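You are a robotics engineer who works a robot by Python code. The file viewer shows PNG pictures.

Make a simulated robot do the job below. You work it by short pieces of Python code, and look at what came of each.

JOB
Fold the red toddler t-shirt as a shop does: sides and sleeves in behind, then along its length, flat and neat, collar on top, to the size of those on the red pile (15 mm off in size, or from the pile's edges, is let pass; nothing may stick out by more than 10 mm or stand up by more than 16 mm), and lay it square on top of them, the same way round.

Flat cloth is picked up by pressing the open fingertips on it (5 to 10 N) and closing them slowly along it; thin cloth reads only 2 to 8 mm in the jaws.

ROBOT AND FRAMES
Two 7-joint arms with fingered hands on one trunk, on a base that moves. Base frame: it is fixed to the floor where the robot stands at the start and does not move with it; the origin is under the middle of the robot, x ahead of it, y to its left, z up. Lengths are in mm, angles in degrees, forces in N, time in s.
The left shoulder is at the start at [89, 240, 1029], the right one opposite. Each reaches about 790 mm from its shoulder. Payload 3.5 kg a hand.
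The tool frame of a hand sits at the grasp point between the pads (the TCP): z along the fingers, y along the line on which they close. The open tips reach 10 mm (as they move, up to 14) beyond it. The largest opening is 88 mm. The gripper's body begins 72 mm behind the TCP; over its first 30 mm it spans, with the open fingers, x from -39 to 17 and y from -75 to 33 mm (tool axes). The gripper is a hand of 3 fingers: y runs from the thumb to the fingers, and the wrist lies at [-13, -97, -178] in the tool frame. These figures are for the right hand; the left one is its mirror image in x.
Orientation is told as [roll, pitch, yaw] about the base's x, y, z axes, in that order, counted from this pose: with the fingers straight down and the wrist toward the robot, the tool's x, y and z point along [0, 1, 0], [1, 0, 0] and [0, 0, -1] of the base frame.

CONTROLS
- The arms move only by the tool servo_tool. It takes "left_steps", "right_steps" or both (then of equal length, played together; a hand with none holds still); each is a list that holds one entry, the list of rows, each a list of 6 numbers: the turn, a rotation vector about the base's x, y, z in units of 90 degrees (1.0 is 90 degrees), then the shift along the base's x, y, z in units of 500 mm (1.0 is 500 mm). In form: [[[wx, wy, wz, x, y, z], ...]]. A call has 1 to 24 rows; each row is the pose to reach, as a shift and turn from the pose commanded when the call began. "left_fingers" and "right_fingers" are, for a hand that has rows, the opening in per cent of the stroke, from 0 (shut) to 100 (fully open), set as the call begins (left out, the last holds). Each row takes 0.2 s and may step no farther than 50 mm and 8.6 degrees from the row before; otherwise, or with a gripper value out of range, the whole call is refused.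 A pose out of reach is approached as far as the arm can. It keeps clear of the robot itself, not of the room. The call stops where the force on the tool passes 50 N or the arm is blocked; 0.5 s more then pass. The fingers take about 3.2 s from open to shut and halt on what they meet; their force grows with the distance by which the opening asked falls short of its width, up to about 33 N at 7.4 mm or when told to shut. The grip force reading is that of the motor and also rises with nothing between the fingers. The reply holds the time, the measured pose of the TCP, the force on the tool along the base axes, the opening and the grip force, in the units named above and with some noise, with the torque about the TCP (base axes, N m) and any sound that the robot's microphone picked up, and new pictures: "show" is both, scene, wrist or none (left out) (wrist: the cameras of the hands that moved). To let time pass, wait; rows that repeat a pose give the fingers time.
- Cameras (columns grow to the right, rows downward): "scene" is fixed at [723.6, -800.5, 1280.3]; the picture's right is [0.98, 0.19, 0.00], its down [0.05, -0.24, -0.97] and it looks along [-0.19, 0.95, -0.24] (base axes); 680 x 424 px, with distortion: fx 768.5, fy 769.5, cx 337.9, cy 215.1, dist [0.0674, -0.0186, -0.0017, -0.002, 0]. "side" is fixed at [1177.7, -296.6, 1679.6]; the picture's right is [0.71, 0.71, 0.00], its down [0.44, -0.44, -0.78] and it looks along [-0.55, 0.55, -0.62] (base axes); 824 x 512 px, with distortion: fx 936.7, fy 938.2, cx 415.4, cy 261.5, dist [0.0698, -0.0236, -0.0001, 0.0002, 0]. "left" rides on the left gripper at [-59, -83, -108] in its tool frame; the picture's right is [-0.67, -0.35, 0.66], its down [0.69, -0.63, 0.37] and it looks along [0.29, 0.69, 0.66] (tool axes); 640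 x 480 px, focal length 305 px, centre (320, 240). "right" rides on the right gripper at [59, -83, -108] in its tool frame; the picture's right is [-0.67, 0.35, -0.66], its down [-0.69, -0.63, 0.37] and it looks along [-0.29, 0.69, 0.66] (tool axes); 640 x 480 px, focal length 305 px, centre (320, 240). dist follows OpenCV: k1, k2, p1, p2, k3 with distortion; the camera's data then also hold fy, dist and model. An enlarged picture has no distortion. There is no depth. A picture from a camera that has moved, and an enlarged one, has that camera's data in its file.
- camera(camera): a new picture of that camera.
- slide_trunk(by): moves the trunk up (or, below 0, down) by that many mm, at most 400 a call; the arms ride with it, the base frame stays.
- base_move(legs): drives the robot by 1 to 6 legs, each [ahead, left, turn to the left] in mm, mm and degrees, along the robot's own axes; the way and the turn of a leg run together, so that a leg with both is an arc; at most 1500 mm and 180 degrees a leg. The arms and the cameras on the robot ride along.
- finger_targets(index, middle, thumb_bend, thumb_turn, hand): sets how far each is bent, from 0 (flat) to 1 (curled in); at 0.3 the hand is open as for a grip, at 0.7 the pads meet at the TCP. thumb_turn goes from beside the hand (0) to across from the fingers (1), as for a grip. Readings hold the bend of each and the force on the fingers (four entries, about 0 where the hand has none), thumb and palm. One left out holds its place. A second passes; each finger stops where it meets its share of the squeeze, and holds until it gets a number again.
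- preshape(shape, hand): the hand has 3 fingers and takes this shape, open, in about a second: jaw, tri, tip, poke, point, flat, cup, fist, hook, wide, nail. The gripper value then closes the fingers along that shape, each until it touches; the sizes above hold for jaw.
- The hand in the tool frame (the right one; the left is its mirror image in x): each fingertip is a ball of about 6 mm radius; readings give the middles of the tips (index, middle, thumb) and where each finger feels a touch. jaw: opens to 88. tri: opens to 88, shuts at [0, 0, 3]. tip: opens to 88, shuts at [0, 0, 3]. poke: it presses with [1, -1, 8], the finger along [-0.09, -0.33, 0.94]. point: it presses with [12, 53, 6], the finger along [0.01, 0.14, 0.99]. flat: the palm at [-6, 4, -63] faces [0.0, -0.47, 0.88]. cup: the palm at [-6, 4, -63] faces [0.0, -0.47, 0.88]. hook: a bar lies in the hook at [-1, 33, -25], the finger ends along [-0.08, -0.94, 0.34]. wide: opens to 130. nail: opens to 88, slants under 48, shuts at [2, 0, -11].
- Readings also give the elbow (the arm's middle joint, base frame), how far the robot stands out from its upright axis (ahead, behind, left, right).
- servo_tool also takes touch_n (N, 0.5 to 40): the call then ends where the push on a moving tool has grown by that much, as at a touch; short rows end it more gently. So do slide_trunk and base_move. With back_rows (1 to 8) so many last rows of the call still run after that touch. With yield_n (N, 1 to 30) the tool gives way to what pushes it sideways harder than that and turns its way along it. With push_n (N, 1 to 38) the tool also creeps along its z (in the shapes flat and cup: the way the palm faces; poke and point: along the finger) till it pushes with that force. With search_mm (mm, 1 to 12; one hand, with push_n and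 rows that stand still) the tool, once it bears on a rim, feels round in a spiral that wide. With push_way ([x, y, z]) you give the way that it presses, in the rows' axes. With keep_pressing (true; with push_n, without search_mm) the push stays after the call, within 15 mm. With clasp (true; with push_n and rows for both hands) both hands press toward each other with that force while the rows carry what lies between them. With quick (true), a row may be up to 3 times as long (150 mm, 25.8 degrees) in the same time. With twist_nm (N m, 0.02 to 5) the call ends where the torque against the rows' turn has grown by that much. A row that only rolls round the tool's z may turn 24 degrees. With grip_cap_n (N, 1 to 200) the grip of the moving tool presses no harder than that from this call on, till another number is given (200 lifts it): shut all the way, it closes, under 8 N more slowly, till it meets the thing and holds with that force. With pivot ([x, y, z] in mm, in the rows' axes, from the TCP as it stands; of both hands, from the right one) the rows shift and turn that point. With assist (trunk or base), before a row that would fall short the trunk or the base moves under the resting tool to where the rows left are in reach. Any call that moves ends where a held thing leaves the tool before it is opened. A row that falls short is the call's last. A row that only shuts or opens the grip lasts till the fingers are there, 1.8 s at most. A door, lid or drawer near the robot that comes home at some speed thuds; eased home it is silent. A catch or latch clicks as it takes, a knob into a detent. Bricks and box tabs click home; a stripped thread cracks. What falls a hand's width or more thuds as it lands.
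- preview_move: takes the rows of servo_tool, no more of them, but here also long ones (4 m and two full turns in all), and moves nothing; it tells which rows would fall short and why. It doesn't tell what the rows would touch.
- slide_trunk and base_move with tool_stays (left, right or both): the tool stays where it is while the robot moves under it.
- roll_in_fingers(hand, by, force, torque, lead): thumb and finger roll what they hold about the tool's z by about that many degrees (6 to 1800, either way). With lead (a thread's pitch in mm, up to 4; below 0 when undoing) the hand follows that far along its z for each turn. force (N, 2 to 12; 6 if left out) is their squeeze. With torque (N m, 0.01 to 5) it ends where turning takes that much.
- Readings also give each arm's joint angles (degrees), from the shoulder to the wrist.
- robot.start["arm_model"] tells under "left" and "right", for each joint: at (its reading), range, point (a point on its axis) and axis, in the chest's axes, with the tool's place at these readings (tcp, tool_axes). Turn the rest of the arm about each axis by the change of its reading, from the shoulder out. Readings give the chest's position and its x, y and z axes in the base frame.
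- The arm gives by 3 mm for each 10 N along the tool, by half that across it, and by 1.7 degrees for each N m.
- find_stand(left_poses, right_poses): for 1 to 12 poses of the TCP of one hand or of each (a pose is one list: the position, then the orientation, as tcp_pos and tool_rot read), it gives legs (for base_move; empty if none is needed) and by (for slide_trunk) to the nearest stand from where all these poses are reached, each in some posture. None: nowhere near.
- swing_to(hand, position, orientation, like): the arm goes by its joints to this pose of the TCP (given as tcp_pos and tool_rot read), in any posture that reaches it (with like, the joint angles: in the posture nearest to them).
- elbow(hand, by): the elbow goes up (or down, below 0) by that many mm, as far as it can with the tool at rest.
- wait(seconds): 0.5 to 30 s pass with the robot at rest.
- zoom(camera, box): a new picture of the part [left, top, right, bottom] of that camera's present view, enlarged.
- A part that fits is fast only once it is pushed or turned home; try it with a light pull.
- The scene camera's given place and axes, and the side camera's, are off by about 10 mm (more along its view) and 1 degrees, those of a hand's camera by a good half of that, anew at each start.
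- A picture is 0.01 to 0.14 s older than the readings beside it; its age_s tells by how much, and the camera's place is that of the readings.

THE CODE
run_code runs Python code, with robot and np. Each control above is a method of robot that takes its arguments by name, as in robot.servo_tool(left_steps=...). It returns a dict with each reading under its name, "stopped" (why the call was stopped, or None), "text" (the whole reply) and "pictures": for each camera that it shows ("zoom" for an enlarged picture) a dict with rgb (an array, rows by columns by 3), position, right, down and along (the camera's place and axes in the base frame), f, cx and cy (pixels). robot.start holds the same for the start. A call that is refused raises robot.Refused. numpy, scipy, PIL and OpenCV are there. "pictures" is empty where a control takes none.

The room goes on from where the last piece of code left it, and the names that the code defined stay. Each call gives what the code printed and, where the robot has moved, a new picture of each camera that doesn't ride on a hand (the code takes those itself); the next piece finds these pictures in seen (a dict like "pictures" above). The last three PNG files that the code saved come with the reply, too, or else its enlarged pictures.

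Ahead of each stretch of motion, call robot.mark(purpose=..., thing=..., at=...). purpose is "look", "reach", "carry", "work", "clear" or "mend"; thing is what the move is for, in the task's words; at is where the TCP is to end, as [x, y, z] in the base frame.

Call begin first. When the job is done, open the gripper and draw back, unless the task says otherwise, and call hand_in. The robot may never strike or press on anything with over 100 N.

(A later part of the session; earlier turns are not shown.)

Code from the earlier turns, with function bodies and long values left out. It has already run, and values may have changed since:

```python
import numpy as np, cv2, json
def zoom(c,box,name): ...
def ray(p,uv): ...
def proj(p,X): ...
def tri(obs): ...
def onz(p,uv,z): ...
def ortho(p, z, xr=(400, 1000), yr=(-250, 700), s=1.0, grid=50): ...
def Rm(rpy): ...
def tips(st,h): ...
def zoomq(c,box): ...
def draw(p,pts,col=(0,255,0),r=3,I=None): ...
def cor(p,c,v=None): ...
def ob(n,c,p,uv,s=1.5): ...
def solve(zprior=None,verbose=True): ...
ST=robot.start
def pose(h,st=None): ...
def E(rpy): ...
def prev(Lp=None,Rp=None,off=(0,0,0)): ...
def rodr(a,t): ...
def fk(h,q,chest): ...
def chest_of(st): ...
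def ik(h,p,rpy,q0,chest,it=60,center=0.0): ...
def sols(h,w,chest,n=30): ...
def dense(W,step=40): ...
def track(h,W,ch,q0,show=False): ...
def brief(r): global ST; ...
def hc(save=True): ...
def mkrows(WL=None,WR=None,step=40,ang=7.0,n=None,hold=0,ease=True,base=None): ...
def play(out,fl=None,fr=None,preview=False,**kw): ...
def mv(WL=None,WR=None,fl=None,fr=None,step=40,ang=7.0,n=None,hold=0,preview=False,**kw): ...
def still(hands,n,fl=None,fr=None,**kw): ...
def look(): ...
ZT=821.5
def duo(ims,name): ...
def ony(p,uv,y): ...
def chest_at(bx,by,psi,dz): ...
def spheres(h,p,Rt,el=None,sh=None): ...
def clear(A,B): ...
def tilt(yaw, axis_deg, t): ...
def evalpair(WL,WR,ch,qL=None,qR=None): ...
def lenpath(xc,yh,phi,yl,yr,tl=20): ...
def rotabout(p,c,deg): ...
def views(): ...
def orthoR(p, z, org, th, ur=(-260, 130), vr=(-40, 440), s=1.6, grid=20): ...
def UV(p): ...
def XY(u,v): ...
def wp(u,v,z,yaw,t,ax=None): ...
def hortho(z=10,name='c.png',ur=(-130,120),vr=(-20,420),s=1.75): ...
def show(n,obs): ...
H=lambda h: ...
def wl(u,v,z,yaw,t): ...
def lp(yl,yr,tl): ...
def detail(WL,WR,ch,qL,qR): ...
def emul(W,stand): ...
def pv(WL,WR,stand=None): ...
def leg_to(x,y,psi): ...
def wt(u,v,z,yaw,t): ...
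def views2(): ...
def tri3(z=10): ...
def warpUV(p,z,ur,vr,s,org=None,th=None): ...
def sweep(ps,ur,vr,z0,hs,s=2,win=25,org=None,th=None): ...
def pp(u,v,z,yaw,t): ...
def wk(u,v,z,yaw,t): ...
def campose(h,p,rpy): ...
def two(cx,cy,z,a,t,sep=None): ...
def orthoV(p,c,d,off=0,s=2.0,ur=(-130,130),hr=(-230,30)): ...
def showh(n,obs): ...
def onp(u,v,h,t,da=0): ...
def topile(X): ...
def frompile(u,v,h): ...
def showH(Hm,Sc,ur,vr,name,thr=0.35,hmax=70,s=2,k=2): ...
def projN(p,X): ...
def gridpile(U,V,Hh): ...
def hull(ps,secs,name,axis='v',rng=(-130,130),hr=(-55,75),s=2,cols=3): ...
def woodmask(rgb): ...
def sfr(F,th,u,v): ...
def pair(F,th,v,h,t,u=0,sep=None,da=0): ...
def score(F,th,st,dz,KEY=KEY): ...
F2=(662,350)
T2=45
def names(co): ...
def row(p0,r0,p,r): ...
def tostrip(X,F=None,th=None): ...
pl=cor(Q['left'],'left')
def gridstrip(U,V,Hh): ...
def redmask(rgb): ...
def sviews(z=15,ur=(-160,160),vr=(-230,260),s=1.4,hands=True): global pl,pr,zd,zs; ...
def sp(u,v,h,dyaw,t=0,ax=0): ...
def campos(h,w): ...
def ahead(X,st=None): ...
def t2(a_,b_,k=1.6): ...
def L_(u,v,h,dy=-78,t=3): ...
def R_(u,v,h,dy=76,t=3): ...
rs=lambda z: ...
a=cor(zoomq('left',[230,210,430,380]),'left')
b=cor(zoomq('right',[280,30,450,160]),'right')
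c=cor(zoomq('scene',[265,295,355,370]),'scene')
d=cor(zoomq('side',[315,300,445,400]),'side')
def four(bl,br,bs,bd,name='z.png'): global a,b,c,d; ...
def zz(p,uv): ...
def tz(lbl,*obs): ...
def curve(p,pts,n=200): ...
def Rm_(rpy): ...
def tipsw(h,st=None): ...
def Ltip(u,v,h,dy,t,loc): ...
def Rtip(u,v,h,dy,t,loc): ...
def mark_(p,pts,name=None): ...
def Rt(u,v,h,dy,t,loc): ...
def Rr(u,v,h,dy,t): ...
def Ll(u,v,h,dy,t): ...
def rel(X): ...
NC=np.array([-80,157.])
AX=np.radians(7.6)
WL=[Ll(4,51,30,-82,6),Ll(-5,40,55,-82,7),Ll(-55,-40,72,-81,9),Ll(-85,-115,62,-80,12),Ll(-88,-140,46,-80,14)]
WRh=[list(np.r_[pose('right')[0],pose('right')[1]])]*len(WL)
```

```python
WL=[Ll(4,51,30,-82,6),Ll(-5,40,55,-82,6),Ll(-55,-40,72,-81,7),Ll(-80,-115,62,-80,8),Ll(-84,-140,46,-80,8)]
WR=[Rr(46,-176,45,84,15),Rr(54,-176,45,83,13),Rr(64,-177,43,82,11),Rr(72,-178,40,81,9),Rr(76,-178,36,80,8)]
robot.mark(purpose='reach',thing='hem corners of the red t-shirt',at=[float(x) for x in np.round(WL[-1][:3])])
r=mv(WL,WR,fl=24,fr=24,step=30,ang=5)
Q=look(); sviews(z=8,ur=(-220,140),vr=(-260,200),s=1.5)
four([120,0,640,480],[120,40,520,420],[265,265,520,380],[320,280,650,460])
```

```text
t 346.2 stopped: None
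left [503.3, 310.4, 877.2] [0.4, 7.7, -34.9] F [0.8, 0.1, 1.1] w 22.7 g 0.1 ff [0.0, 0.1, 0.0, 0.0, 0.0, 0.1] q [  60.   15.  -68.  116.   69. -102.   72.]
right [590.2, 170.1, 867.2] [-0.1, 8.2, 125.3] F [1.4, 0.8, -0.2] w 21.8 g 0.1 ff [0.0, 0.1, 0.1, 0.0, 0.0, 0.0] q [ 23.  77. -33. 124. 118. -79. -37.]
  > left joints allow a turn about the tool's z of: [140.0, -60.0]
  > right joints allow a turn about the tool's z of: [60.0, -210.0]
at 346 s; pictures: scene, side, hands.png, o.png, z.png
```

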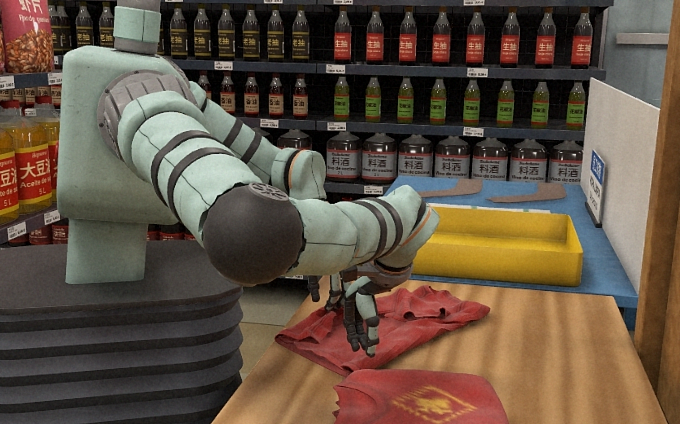

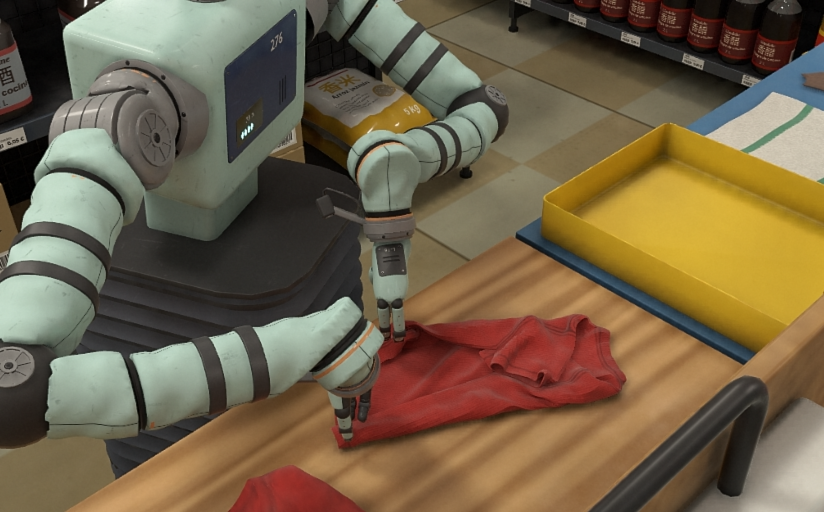

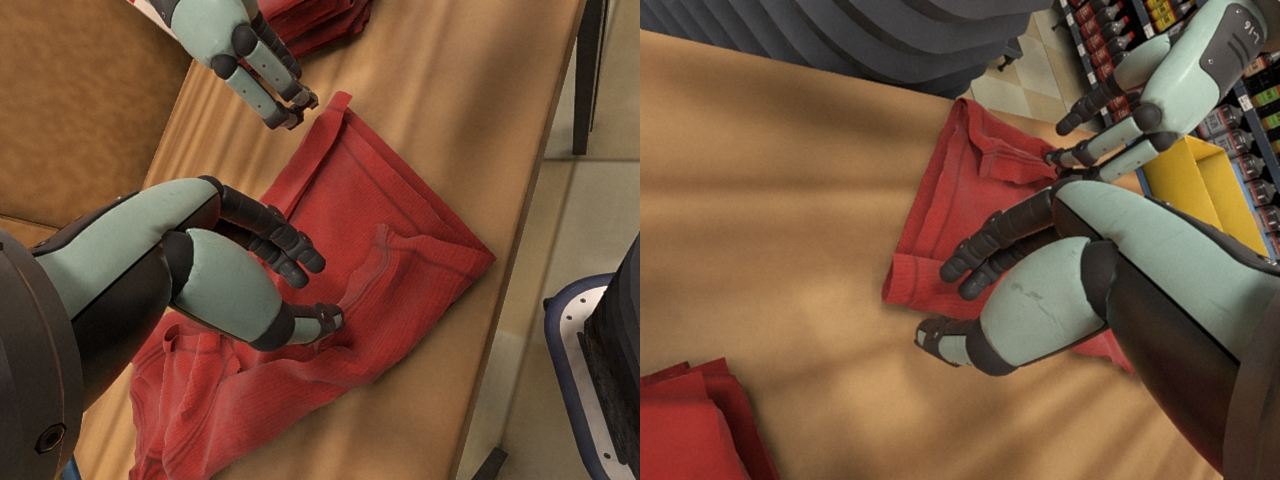

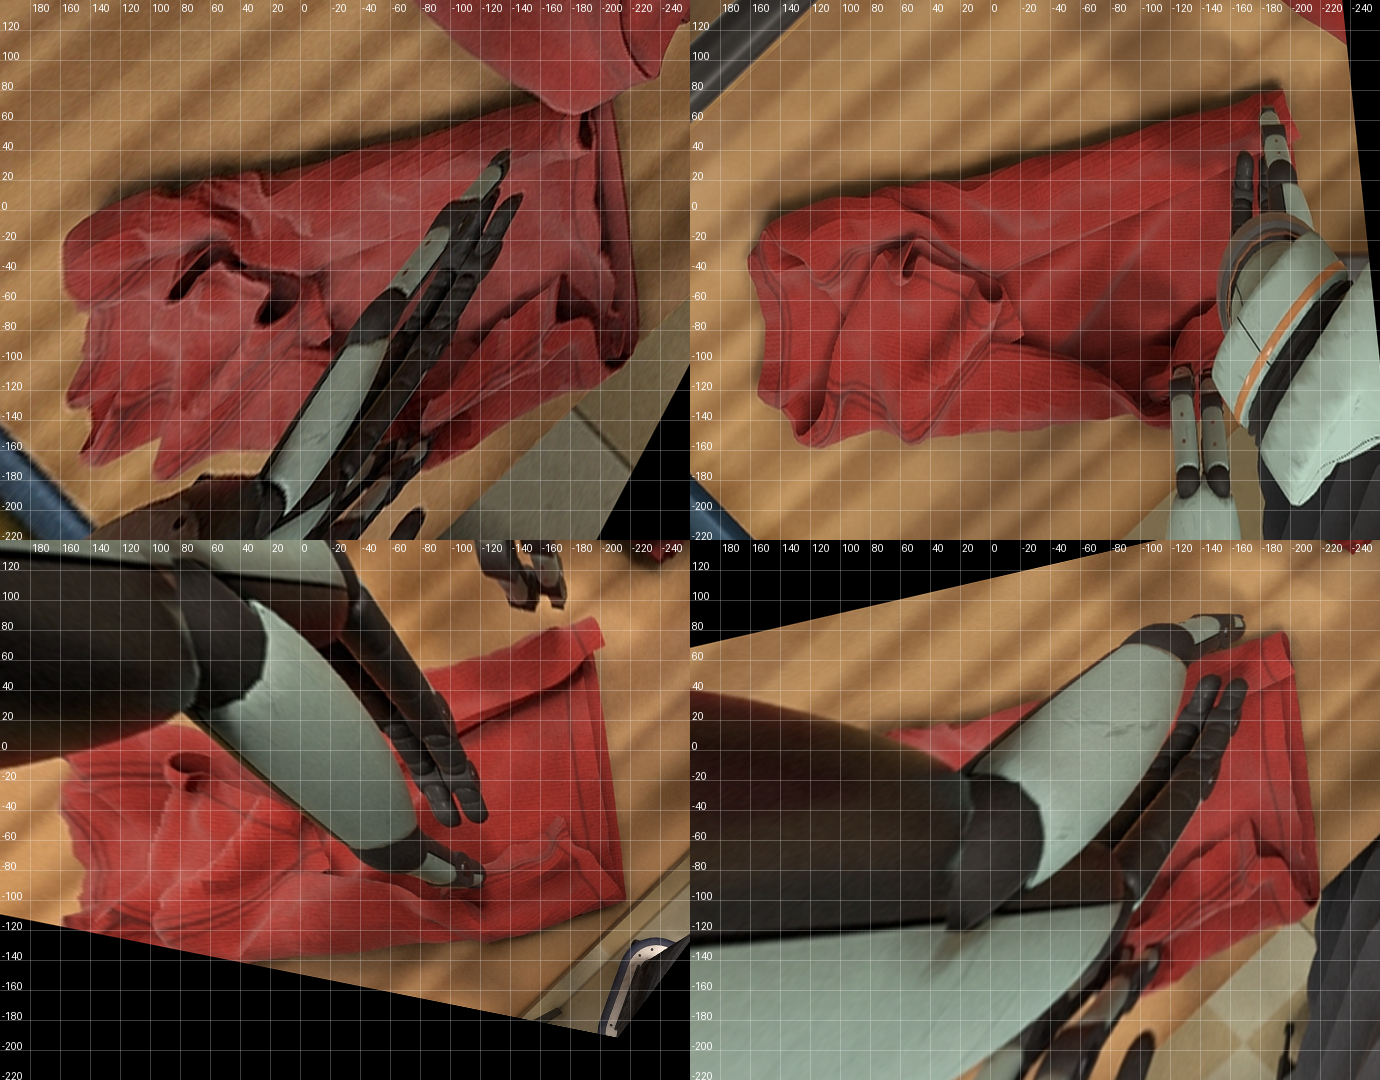

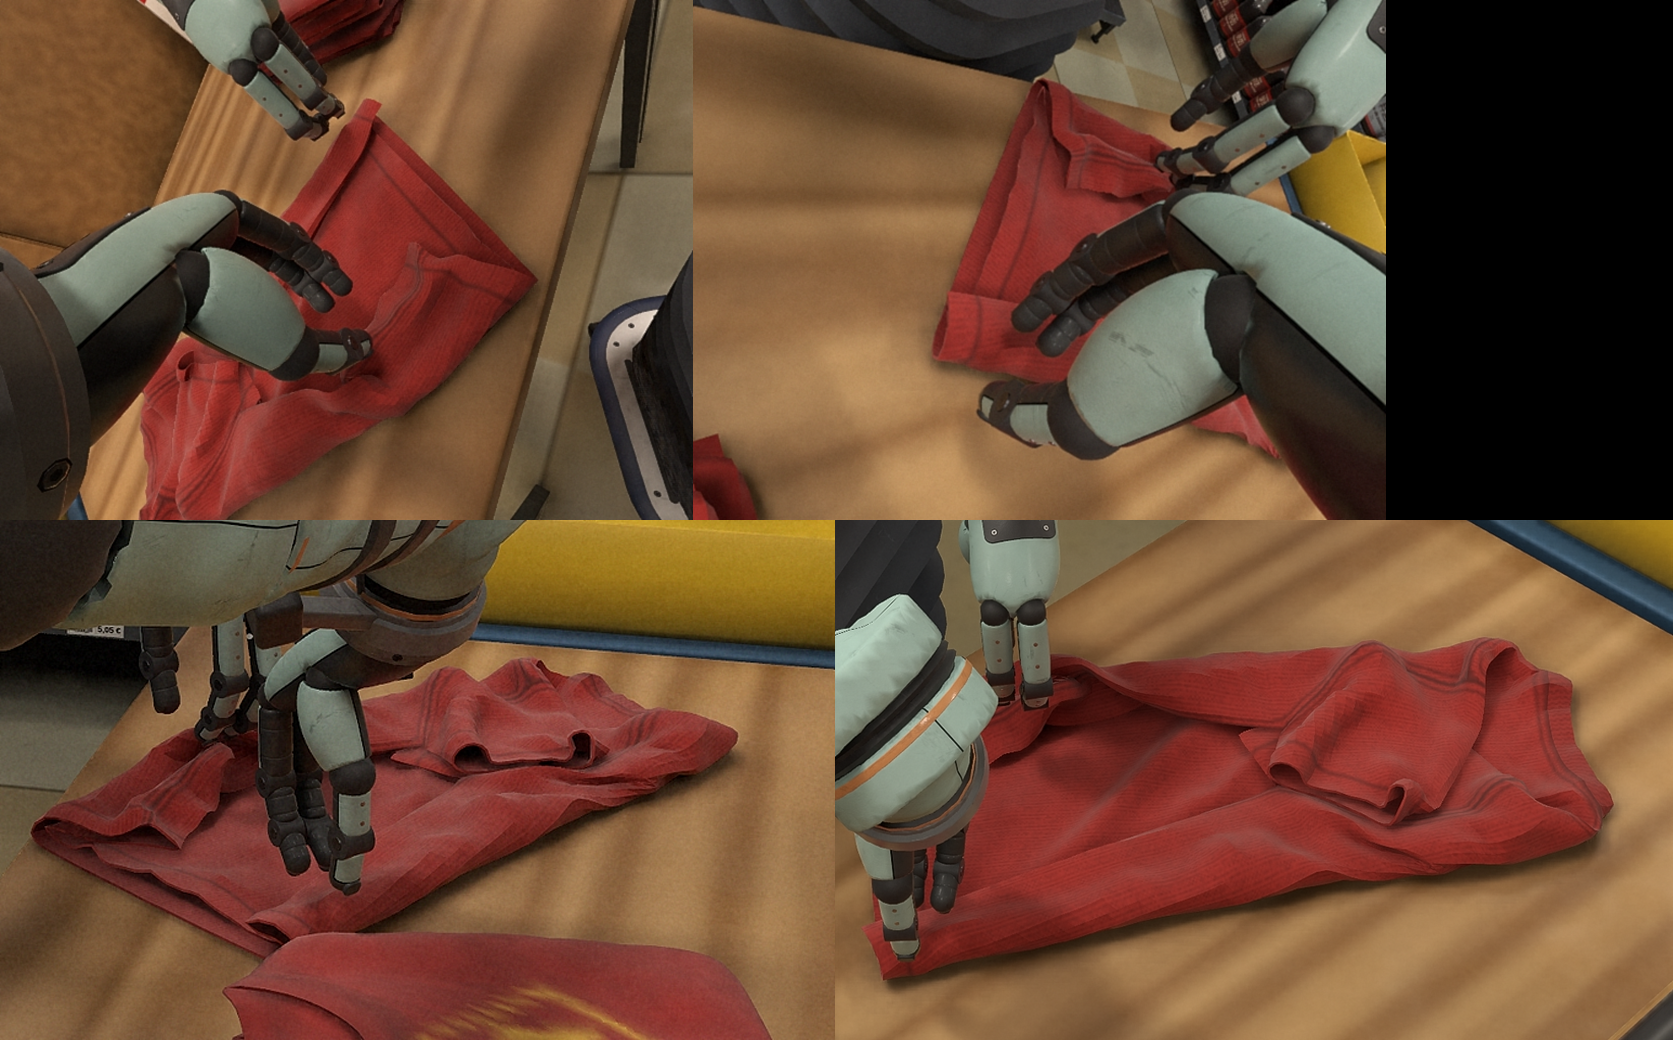

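```python
def Lt(u,v,h,dy,t,loc):
    w=sp(0,0,0,dy,t,dy); x,y=sfr(F2,T2,u,v); P=np.array([x,y,ZT+h+6])-Rm_(w[3:])@np.array(loc,float); return list(P)+w[3:]
lL=[2.3,17.3,3.4]; lR=[-2.3,16.8,3.4]
WL=[Lt(-62,-148,24,-80,14,lL),Lt(-61,-151,9,-80,17,lL),Lt(-60,-155,4.5,-80,17,lL),Lt(-55,-173,4.3,-80,17,lL),Lt(-50,-192,4.3,-80,17,lL)]
WR=[Rt(58,-179,22,82,10,lR),Rt(57,-179,9,84,12,lR),Rt(55,-179.5,4.5,86,12,lR),Rt(44,-181,4.3,86,12,lR),Rt(33,-182.5,4.3,86,10,lR)]
pv(WL,WR); detail(WL,WR,chest_of(ST),ST['left_joint angles'],ST['right_joint angles'])
```

```text
['every row is in reach']
[499. 296. 859.] [  61.   11.  -70.  109.   74. -104.   72.] 0 34 [ 318.  218. -135.] | [ 23.  75. -34. 125. 114. -81. -36.] 0 19 | 41
[498. 293. 845.] [  61.    9.  -71.  105.   75. -104.   72.] 0 32 [ 317.  209. -137.] | [ 24.  73. -36. 124. 111. -83. -35.] 0 20 | 34
[496. 290. 840.] [  61.    9.  -72.  105.   74. -104.   72.] 0 32 [ 315.  207. -140.] | [ 24.  71. -36. 123. 111. -85. -36.] 0 21 | 31
[487. 274. 840.] [  61.    6.  -74.  105.   74. -104.   75.] 0 29 [ 313.  195. -140.] | [ 23.  70. -36. 125. 110. -86. -34.] 0 19 | 11
[477. 257. 840.] [  63.    4.  -76.  104.   74. -104.   78.] 0 27 [ 314.  181. -134.] | [ 22.  69. -35. 125. 110. -85. -34.] 0 19 | -4
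at 346 s; pictures: scene, side
```

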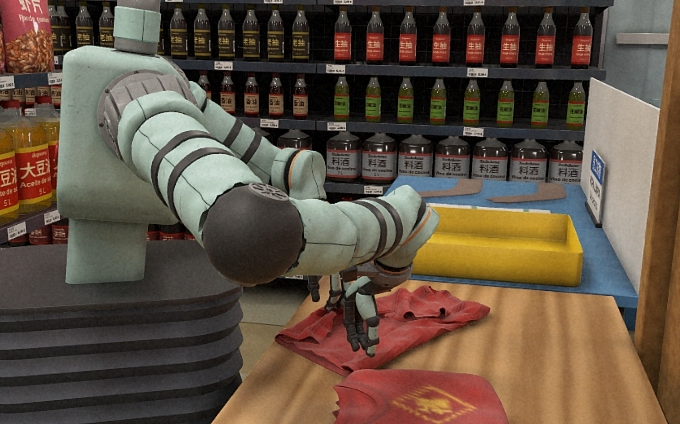

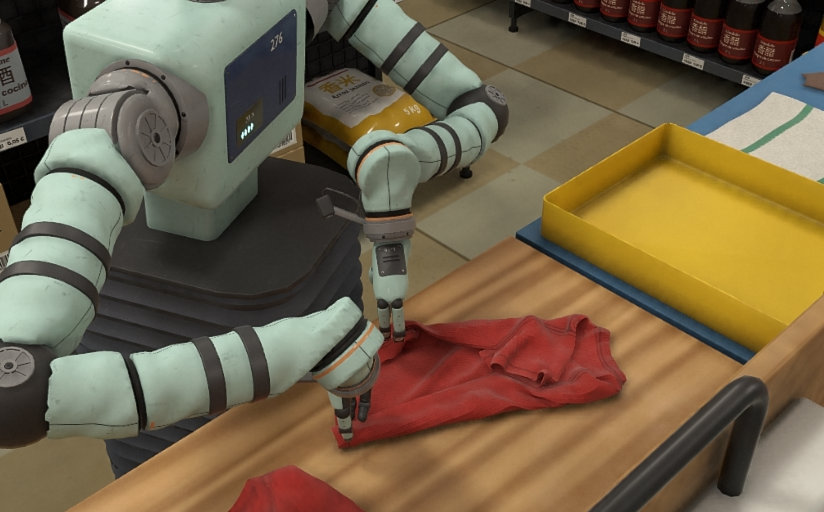

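```python
WRh=[list(np.r_[pose('right')[0],pose('right')[1]])]*len(WL)
detail(WL,WRh,chest_of(ST),ST['left_joint angles'],ST['right_joint angles'])
robot.mark(purpose='work',thing='left side of the red t-shirt',at=[float(x) for x in np.round(WL[-1][:3])])
r=mv(WL,None,step=9,ang=4)
print(tipsw('left'))
Q=look()
four([160,120,560,480],[240,40,480,240],[265,285,400,380],[320,290,500,420])
```

```text
[499. 296. 859.] [  61.   11.  -70.  109.   74. -104.   72.] 0 34 [ 318.  218. -135.] | [ 23.  76. -33. 124. 118. -80. -36.] 0 20 | 43
[498. 293. 845.] [  61.    9.  -71.  105.   75. -104.   72.] 0 32 [ 317.  209. -137.] | [ 23.  76. -32. 124. 118. -81. -36.] 0 20 | 43
[496. 290. 840.] [  61.    9.  -72.  105.   74. -104.   72.] 0 32 [ 315.  207. -140.] | [ 22.  75. -31. 124. 118. -81. -36.] 0 20 | 43
[487. 274. 840.] [  61.    6.  -74.  105.   74. -104.   75.] 0 29 [ 313.  195. -140.] | [ 22.  75. -30. 124. 118. -82. -35.] 0 20 | 36
[477. 257. 840.] [  63.    4.  -76.  104.   74. -104.   78.] 0 27 [ 314.  181. -134.] | [ 22.  75. -30. 124. 118. -83. -35.] 0 20 | 34
t 348.8 stopped: None
left [476.9, 256.7, 840.1] [-0.1, 17.0, -35.0] F [1.0, 0.1, 0.9] w 22.7 g 0.0 ff [0.0, 0.1, 0.0, 0.0, 0.0, 0.0] q [  62.    3.  -75.  105.   74. -106.   79.]
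right [590.1, 170.2, 867.2] [-0.1, 8.2, 125.3] F [1.5, 0.7, -0.1] w 21.8 g 0.0 ff [0.0, 0.0, 0.1, 0.0, 0.0, 0.0] q [ 23.  77. -33. 124. 118. -79. -37.]
  > left joints allow a turn about the tool's z of: [110.0, -60.0]
[[ -50.7 -199.7   11. ]
 [ -51.4 -184.6   10.8]
 [ -81.5 -200.    22.4]]
at 349 s; pictures: scene, side, tips.png, hands.png, z.png
```

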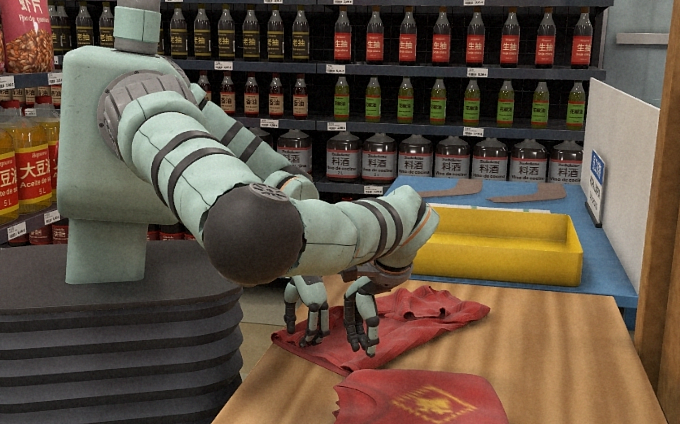

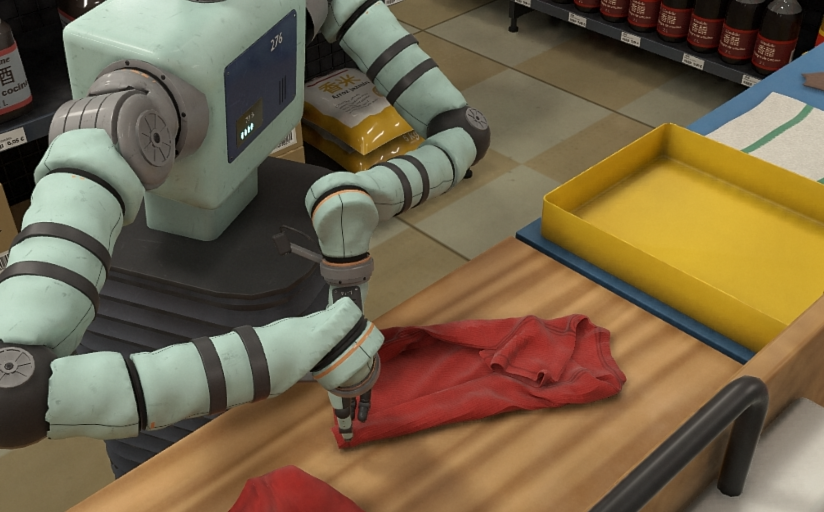

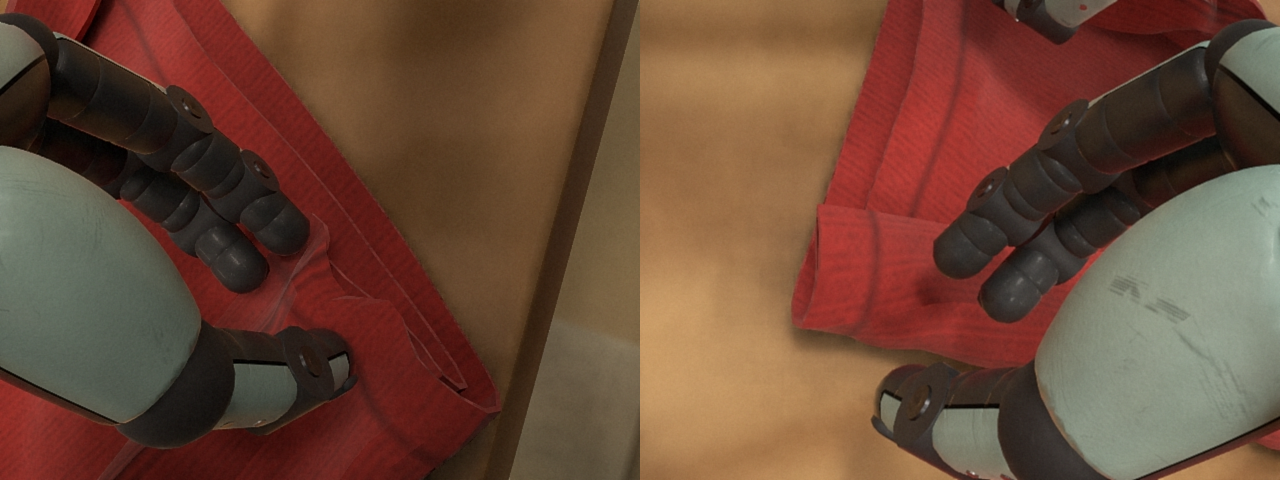

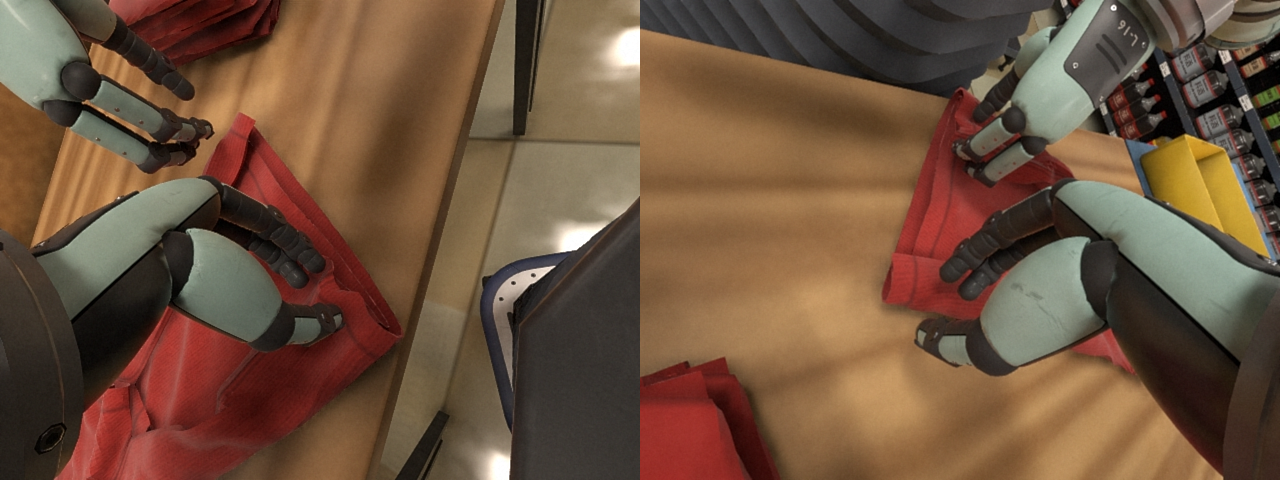

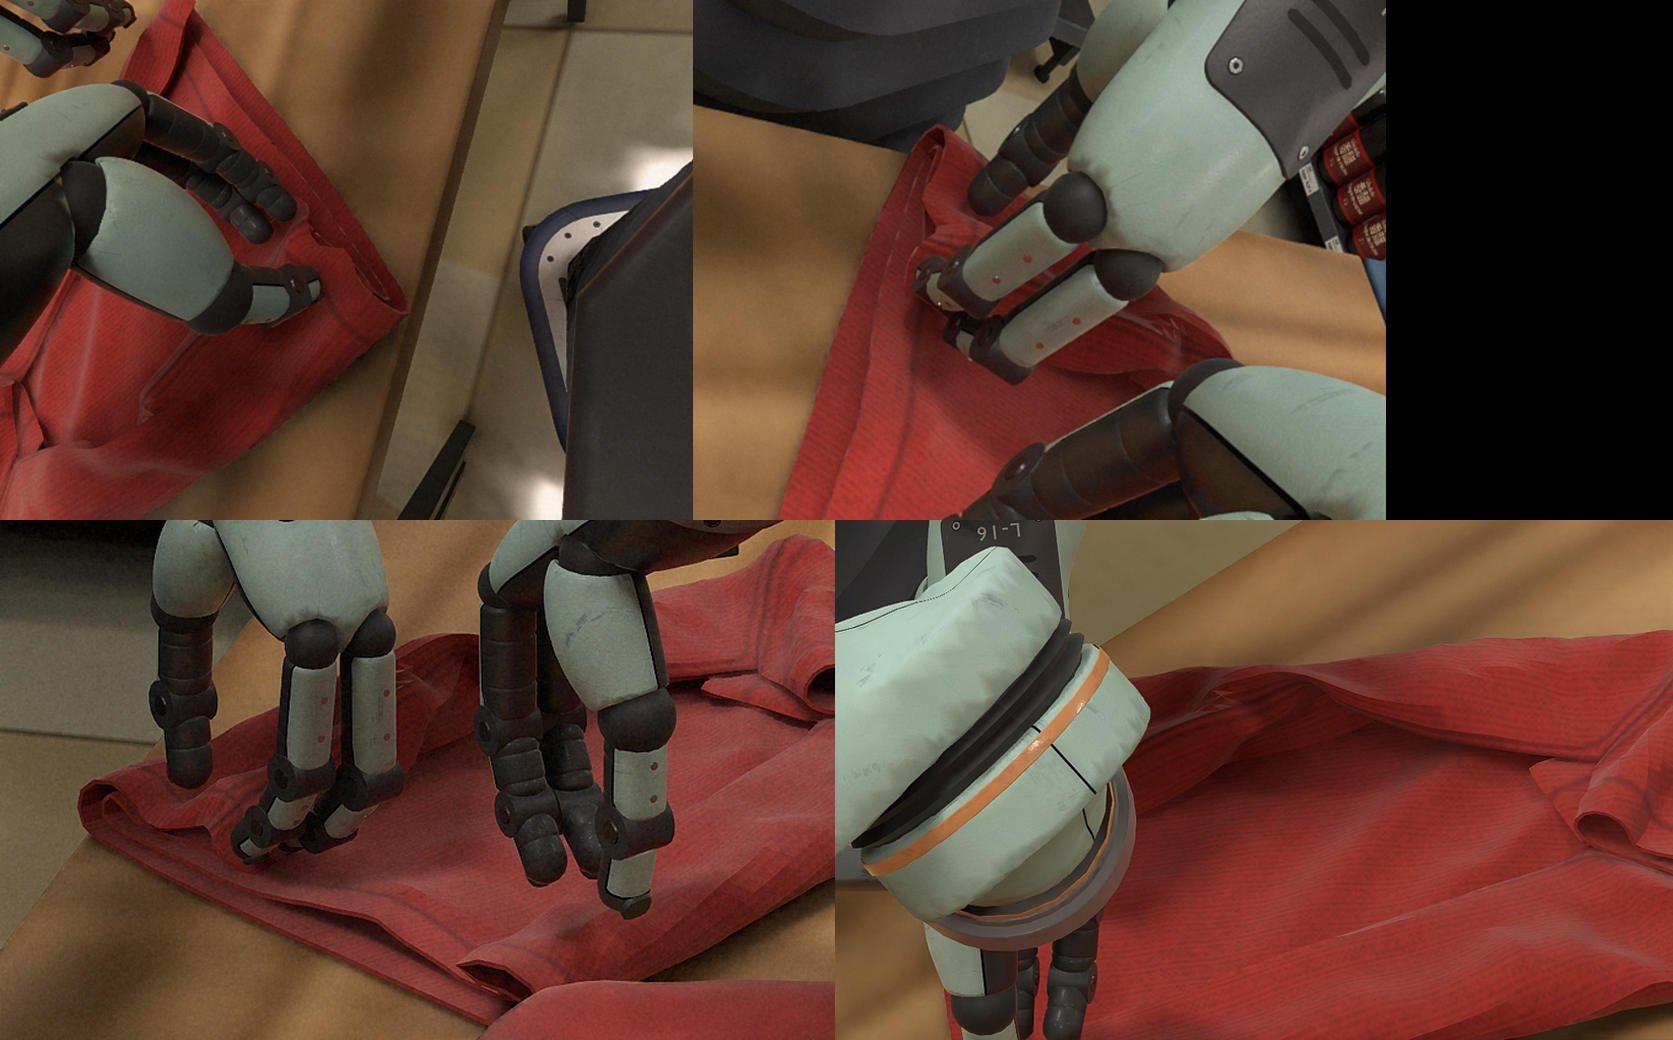

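```python
WL=[Lt(-50,-192,26,-80,16,lL),Lt(-75,-150,58,-72,12,lL),Lt(-100,-80,66,-52,7,lL),Lt(-115,-10,66,-32,3,lL),Lt(-125,50,62,-12,1,lL),Lt(-132,100,55,2,0,lL)]
WR=[Rt(59,-178,30,81,9,lR),Rt(58,-179,18,83,11,lR),Rt(56,-179,8,85,12,lR),Rt(54,-179.5,4.2,86,12,lR),Rt(42,-181,4.0,86,12,lR),Rt(24,-183.5,4.0,86,12,lR)]
pv(WL,WR); detail(WL,WR,chest_of(ST),ST['left_joint angles'],ST['right_joint angles'])
```

```text
['every row is in reach']
[477. 257. 862.] [  65.    5.  -74.  107.   76. -107.   81.] 0 28 [ 319.  181. -125.] | [ 23.  76. -33. 125. 116. -80. -36.] 0 19 | 24
[487. 302. 892.] [  65.   13.  -70.  117.   77. -110.   89.] 0 27 [ 330.  224. -112.] | [ 23.  74. -34. 124. 113. -83. -35.] 0 20 | 62
[518. 364. 899.] [  63.   21.  -68.  121.   73. -115.  105.] 0 23 [ 330.  269. -109.] | [ 24.  72. -35. 124. 112. -85. -35.] 0 20 | 128
[557. 418. 898.] [  63.   25.  -66.  117.   70. -121.  120.] 0 27 [ 328.  286. -107.] | [ 23.  71. -35. 124. 111. -86. -36.] 0 20 | 149
[596. 462. 893.] [  63.   23.  -64.  108.   72. -129.  135.] 0 35 [ 330.  279. -105.] | [ 23.  69. -35. 125. 110. -86. -33.] 0 19 | 134
[629. 500. 886.] [  64.   21.  -62.   97.   72. -131.  142.] 0 30 [ 333.  268. -101.] | [ 23.  67. -36. 128. 107. -87. -29.] 0 16 | 147
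at 349 s; pictures: scene, side
```

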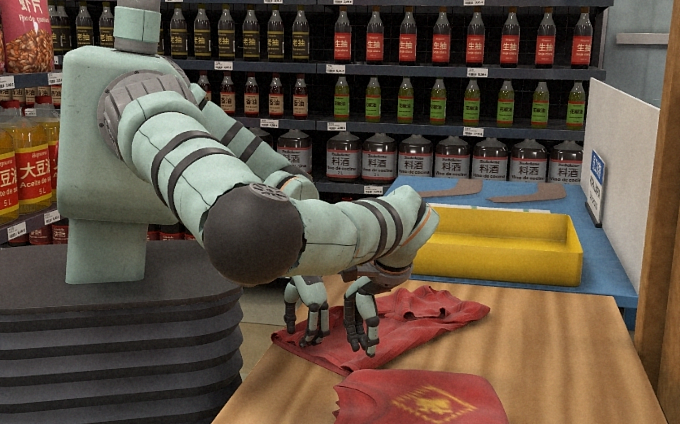

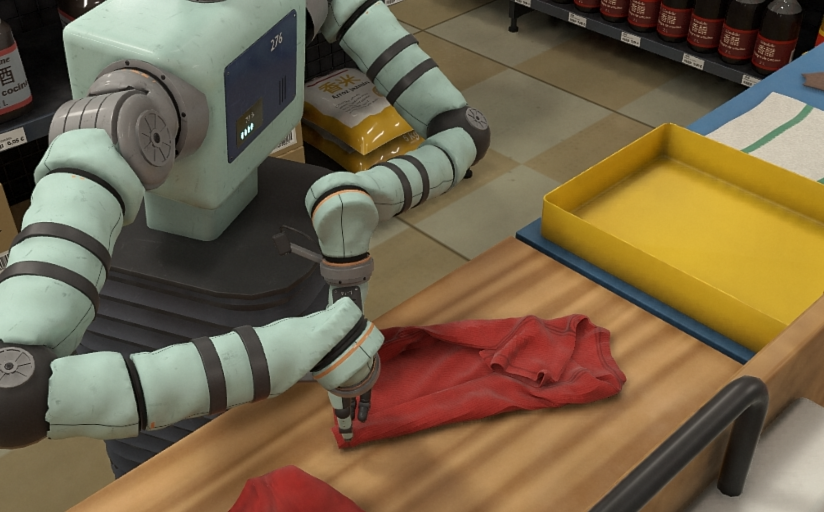

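```python
WL=[Lt(-50,-192,26,-80,16,lL),Lt(-75,-150,58,-74,12,lL),Lt(-100,-80,66,-58,7,lL),Lt(-115,-10,66,-40,3,lL),Lt(-125,55,62,-24,1,lL),Lt(-132,110,55,-12,0,lL)]
robot.mark(purpose='work',thing='right side of the red t-shirt',at=[float(x) for x in np.round(WR[-1][:3])])
r=mv(WL,WR,step=24,ang=6)
print(tipsw('right'))
Q=look()
four([100,60,640,480],[160,40,480,380],[265,285,420,380],[310,330,490,460])
```

```text
t 352.8 stopped: None
left [633.4, 509.9, 885.6] [-0.2, 0.2, 33.1] F [0.0, -1.9, 0.8] w 22.7 g 0.0 ff [0.0, 0.0, 0.0, 0.0, 0.0, 0.0] q [  60.   25.  -58.  101.   63. -119.  120.]
right [557.3, 190.0, 838.6] [-0.1, 12.1, 130.8] F [0.6, -0.6, 2.1] w 21.8 g 0.1 ff [0.0, 0.0, 0.1, 0.1, 0.0, 0.1] q [ 26.  71. -40. 129. 106. -82. -30.]
  > left joints allow a turn about the tool's z of: [180.0, -30.0]
  > right joints allow a turn about the tool's z of: [60.0, -220.0]
[[  24.2 -190.9   10.8]
 [  23.9 -176.7   10.3]
 [  56.  -188.3   18. ]]
at 353 s; pictures: scene, side, tips.png, hands.png, z.png
```

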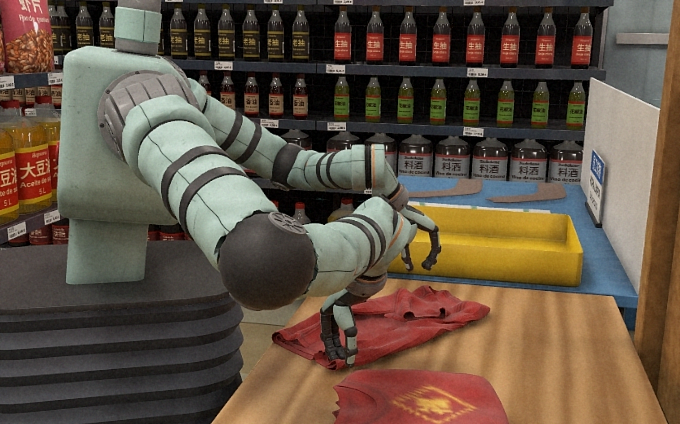

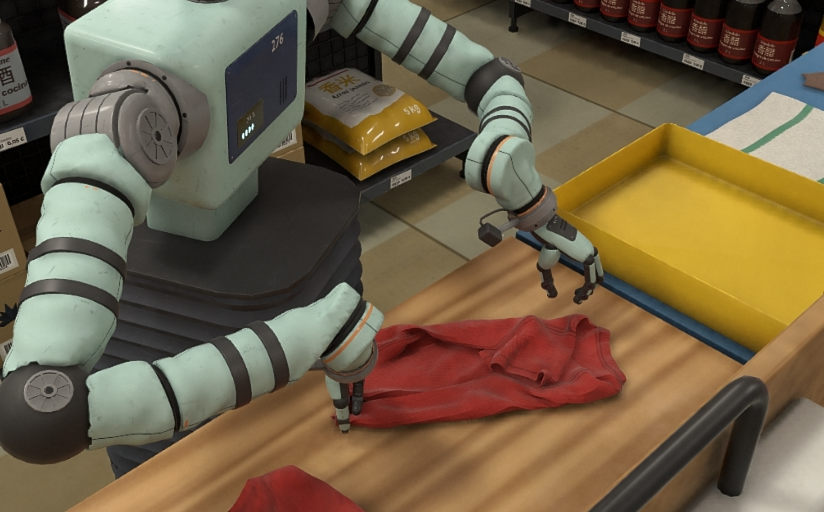

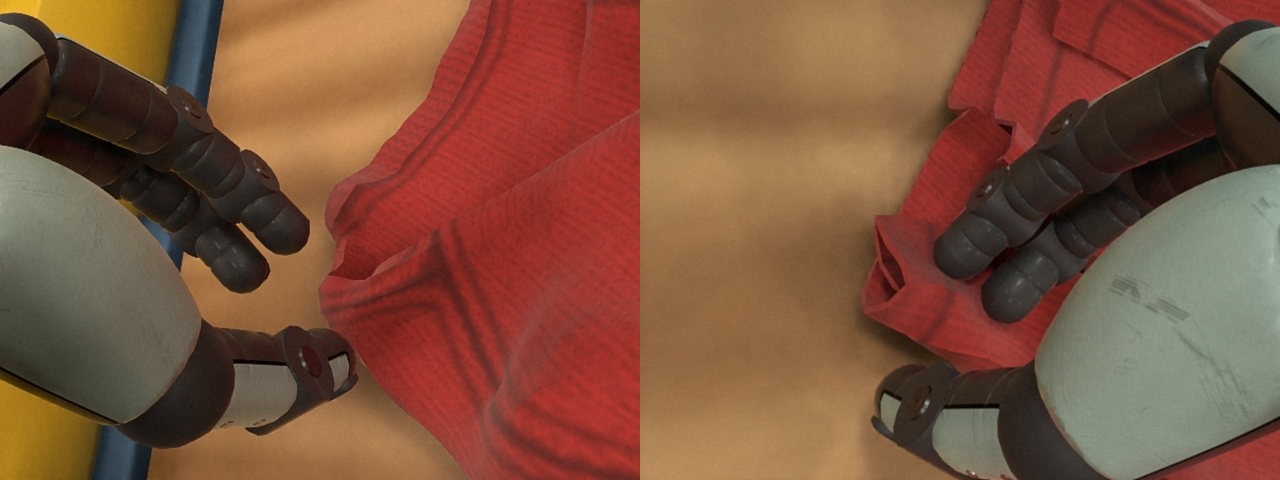

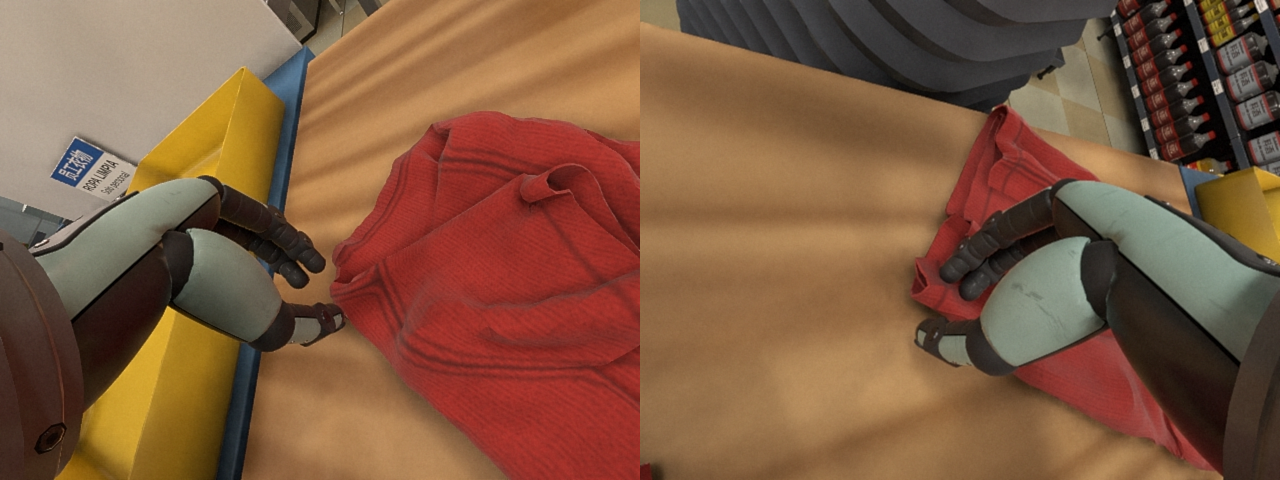

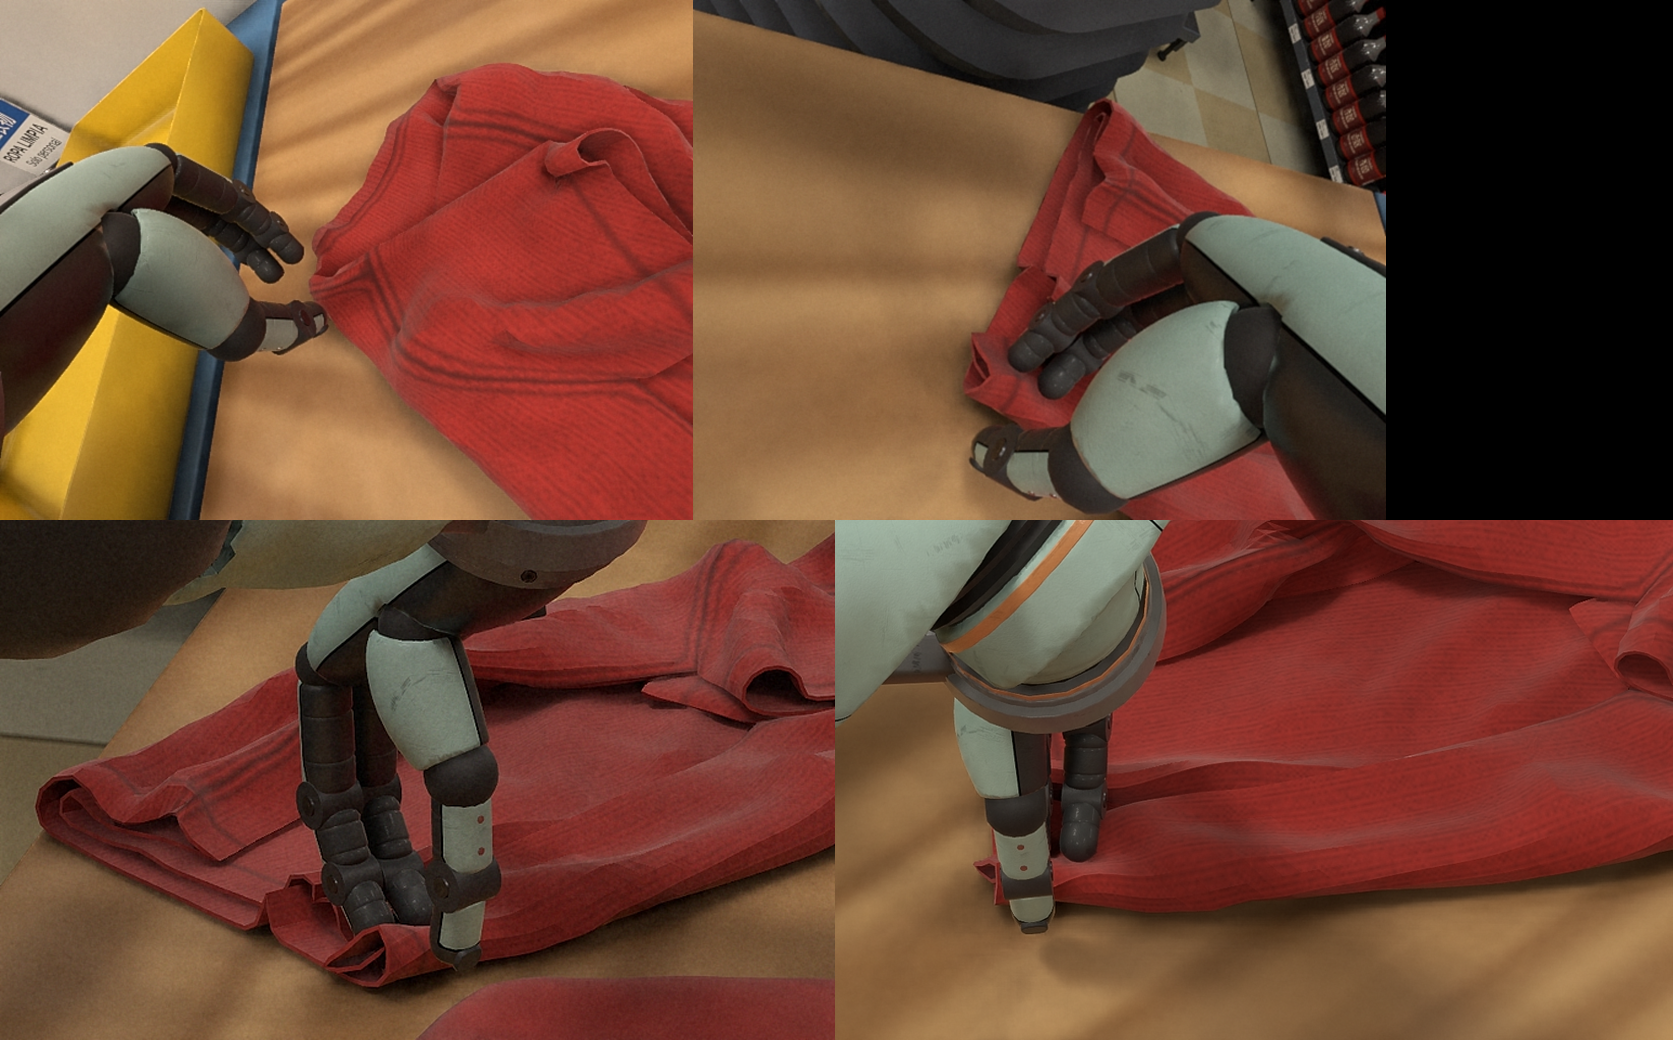

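```python
WR=[Rt(40,-181.3,3.8,86,12,lR),Rt(57,-179,3.8,86,12,lR),Rt(57,-178,14,86,11,lR),Rt(45,-165,34,88,10,lR)]
robot.mark(purpose='mend',thing='right side of the red t-shirt',at=[float(x) for x in np.round(WR[-1][:3])])
r=mv(None,WR,step=9,ang=4)
F2old,T2old=F2,T2
F2=tuple(np.round(sfr(F2old,T2old,-58,-8),1)); T2=52.6; print(F2)
Q=look(); sviews(z=10,ur=(-140,160),vr=(-260,200),s=1.6)
four([200,60,640,480],[160,40,520,420],[265,265,520,380],[320,280,650,460])
```

```text
t 355.2 stopped: None
left [633.2, 509.8, 885.7] [-0.2, 0.1, 33.0] F [-0.1, -1.8, 0.8] w 22.7 g 0.1 ff [0.0, 0.0, 0.0, 0.0, 0.1, 0.0] q [  60.   25.  -58.  101.   63. -119.  120.]
right [586.8, 188.5, 867.7] [0.2, 9.8, 133.1] F [1.5, 0.0, 1.3] w 21.8 g 0.0 ff [0.1, 0.0, 0.0, 0.0, 0.0, 0.1] q [ 30.  74. -38. 124. 118. -85. -36.]
  > right joints allow a turn about the tool's z of: [70.0, -210.0]
(np.float64(615.3), np.float64(385.4))
at 355 s; pictures: scene, side, hands.png, o.png, z.png
```

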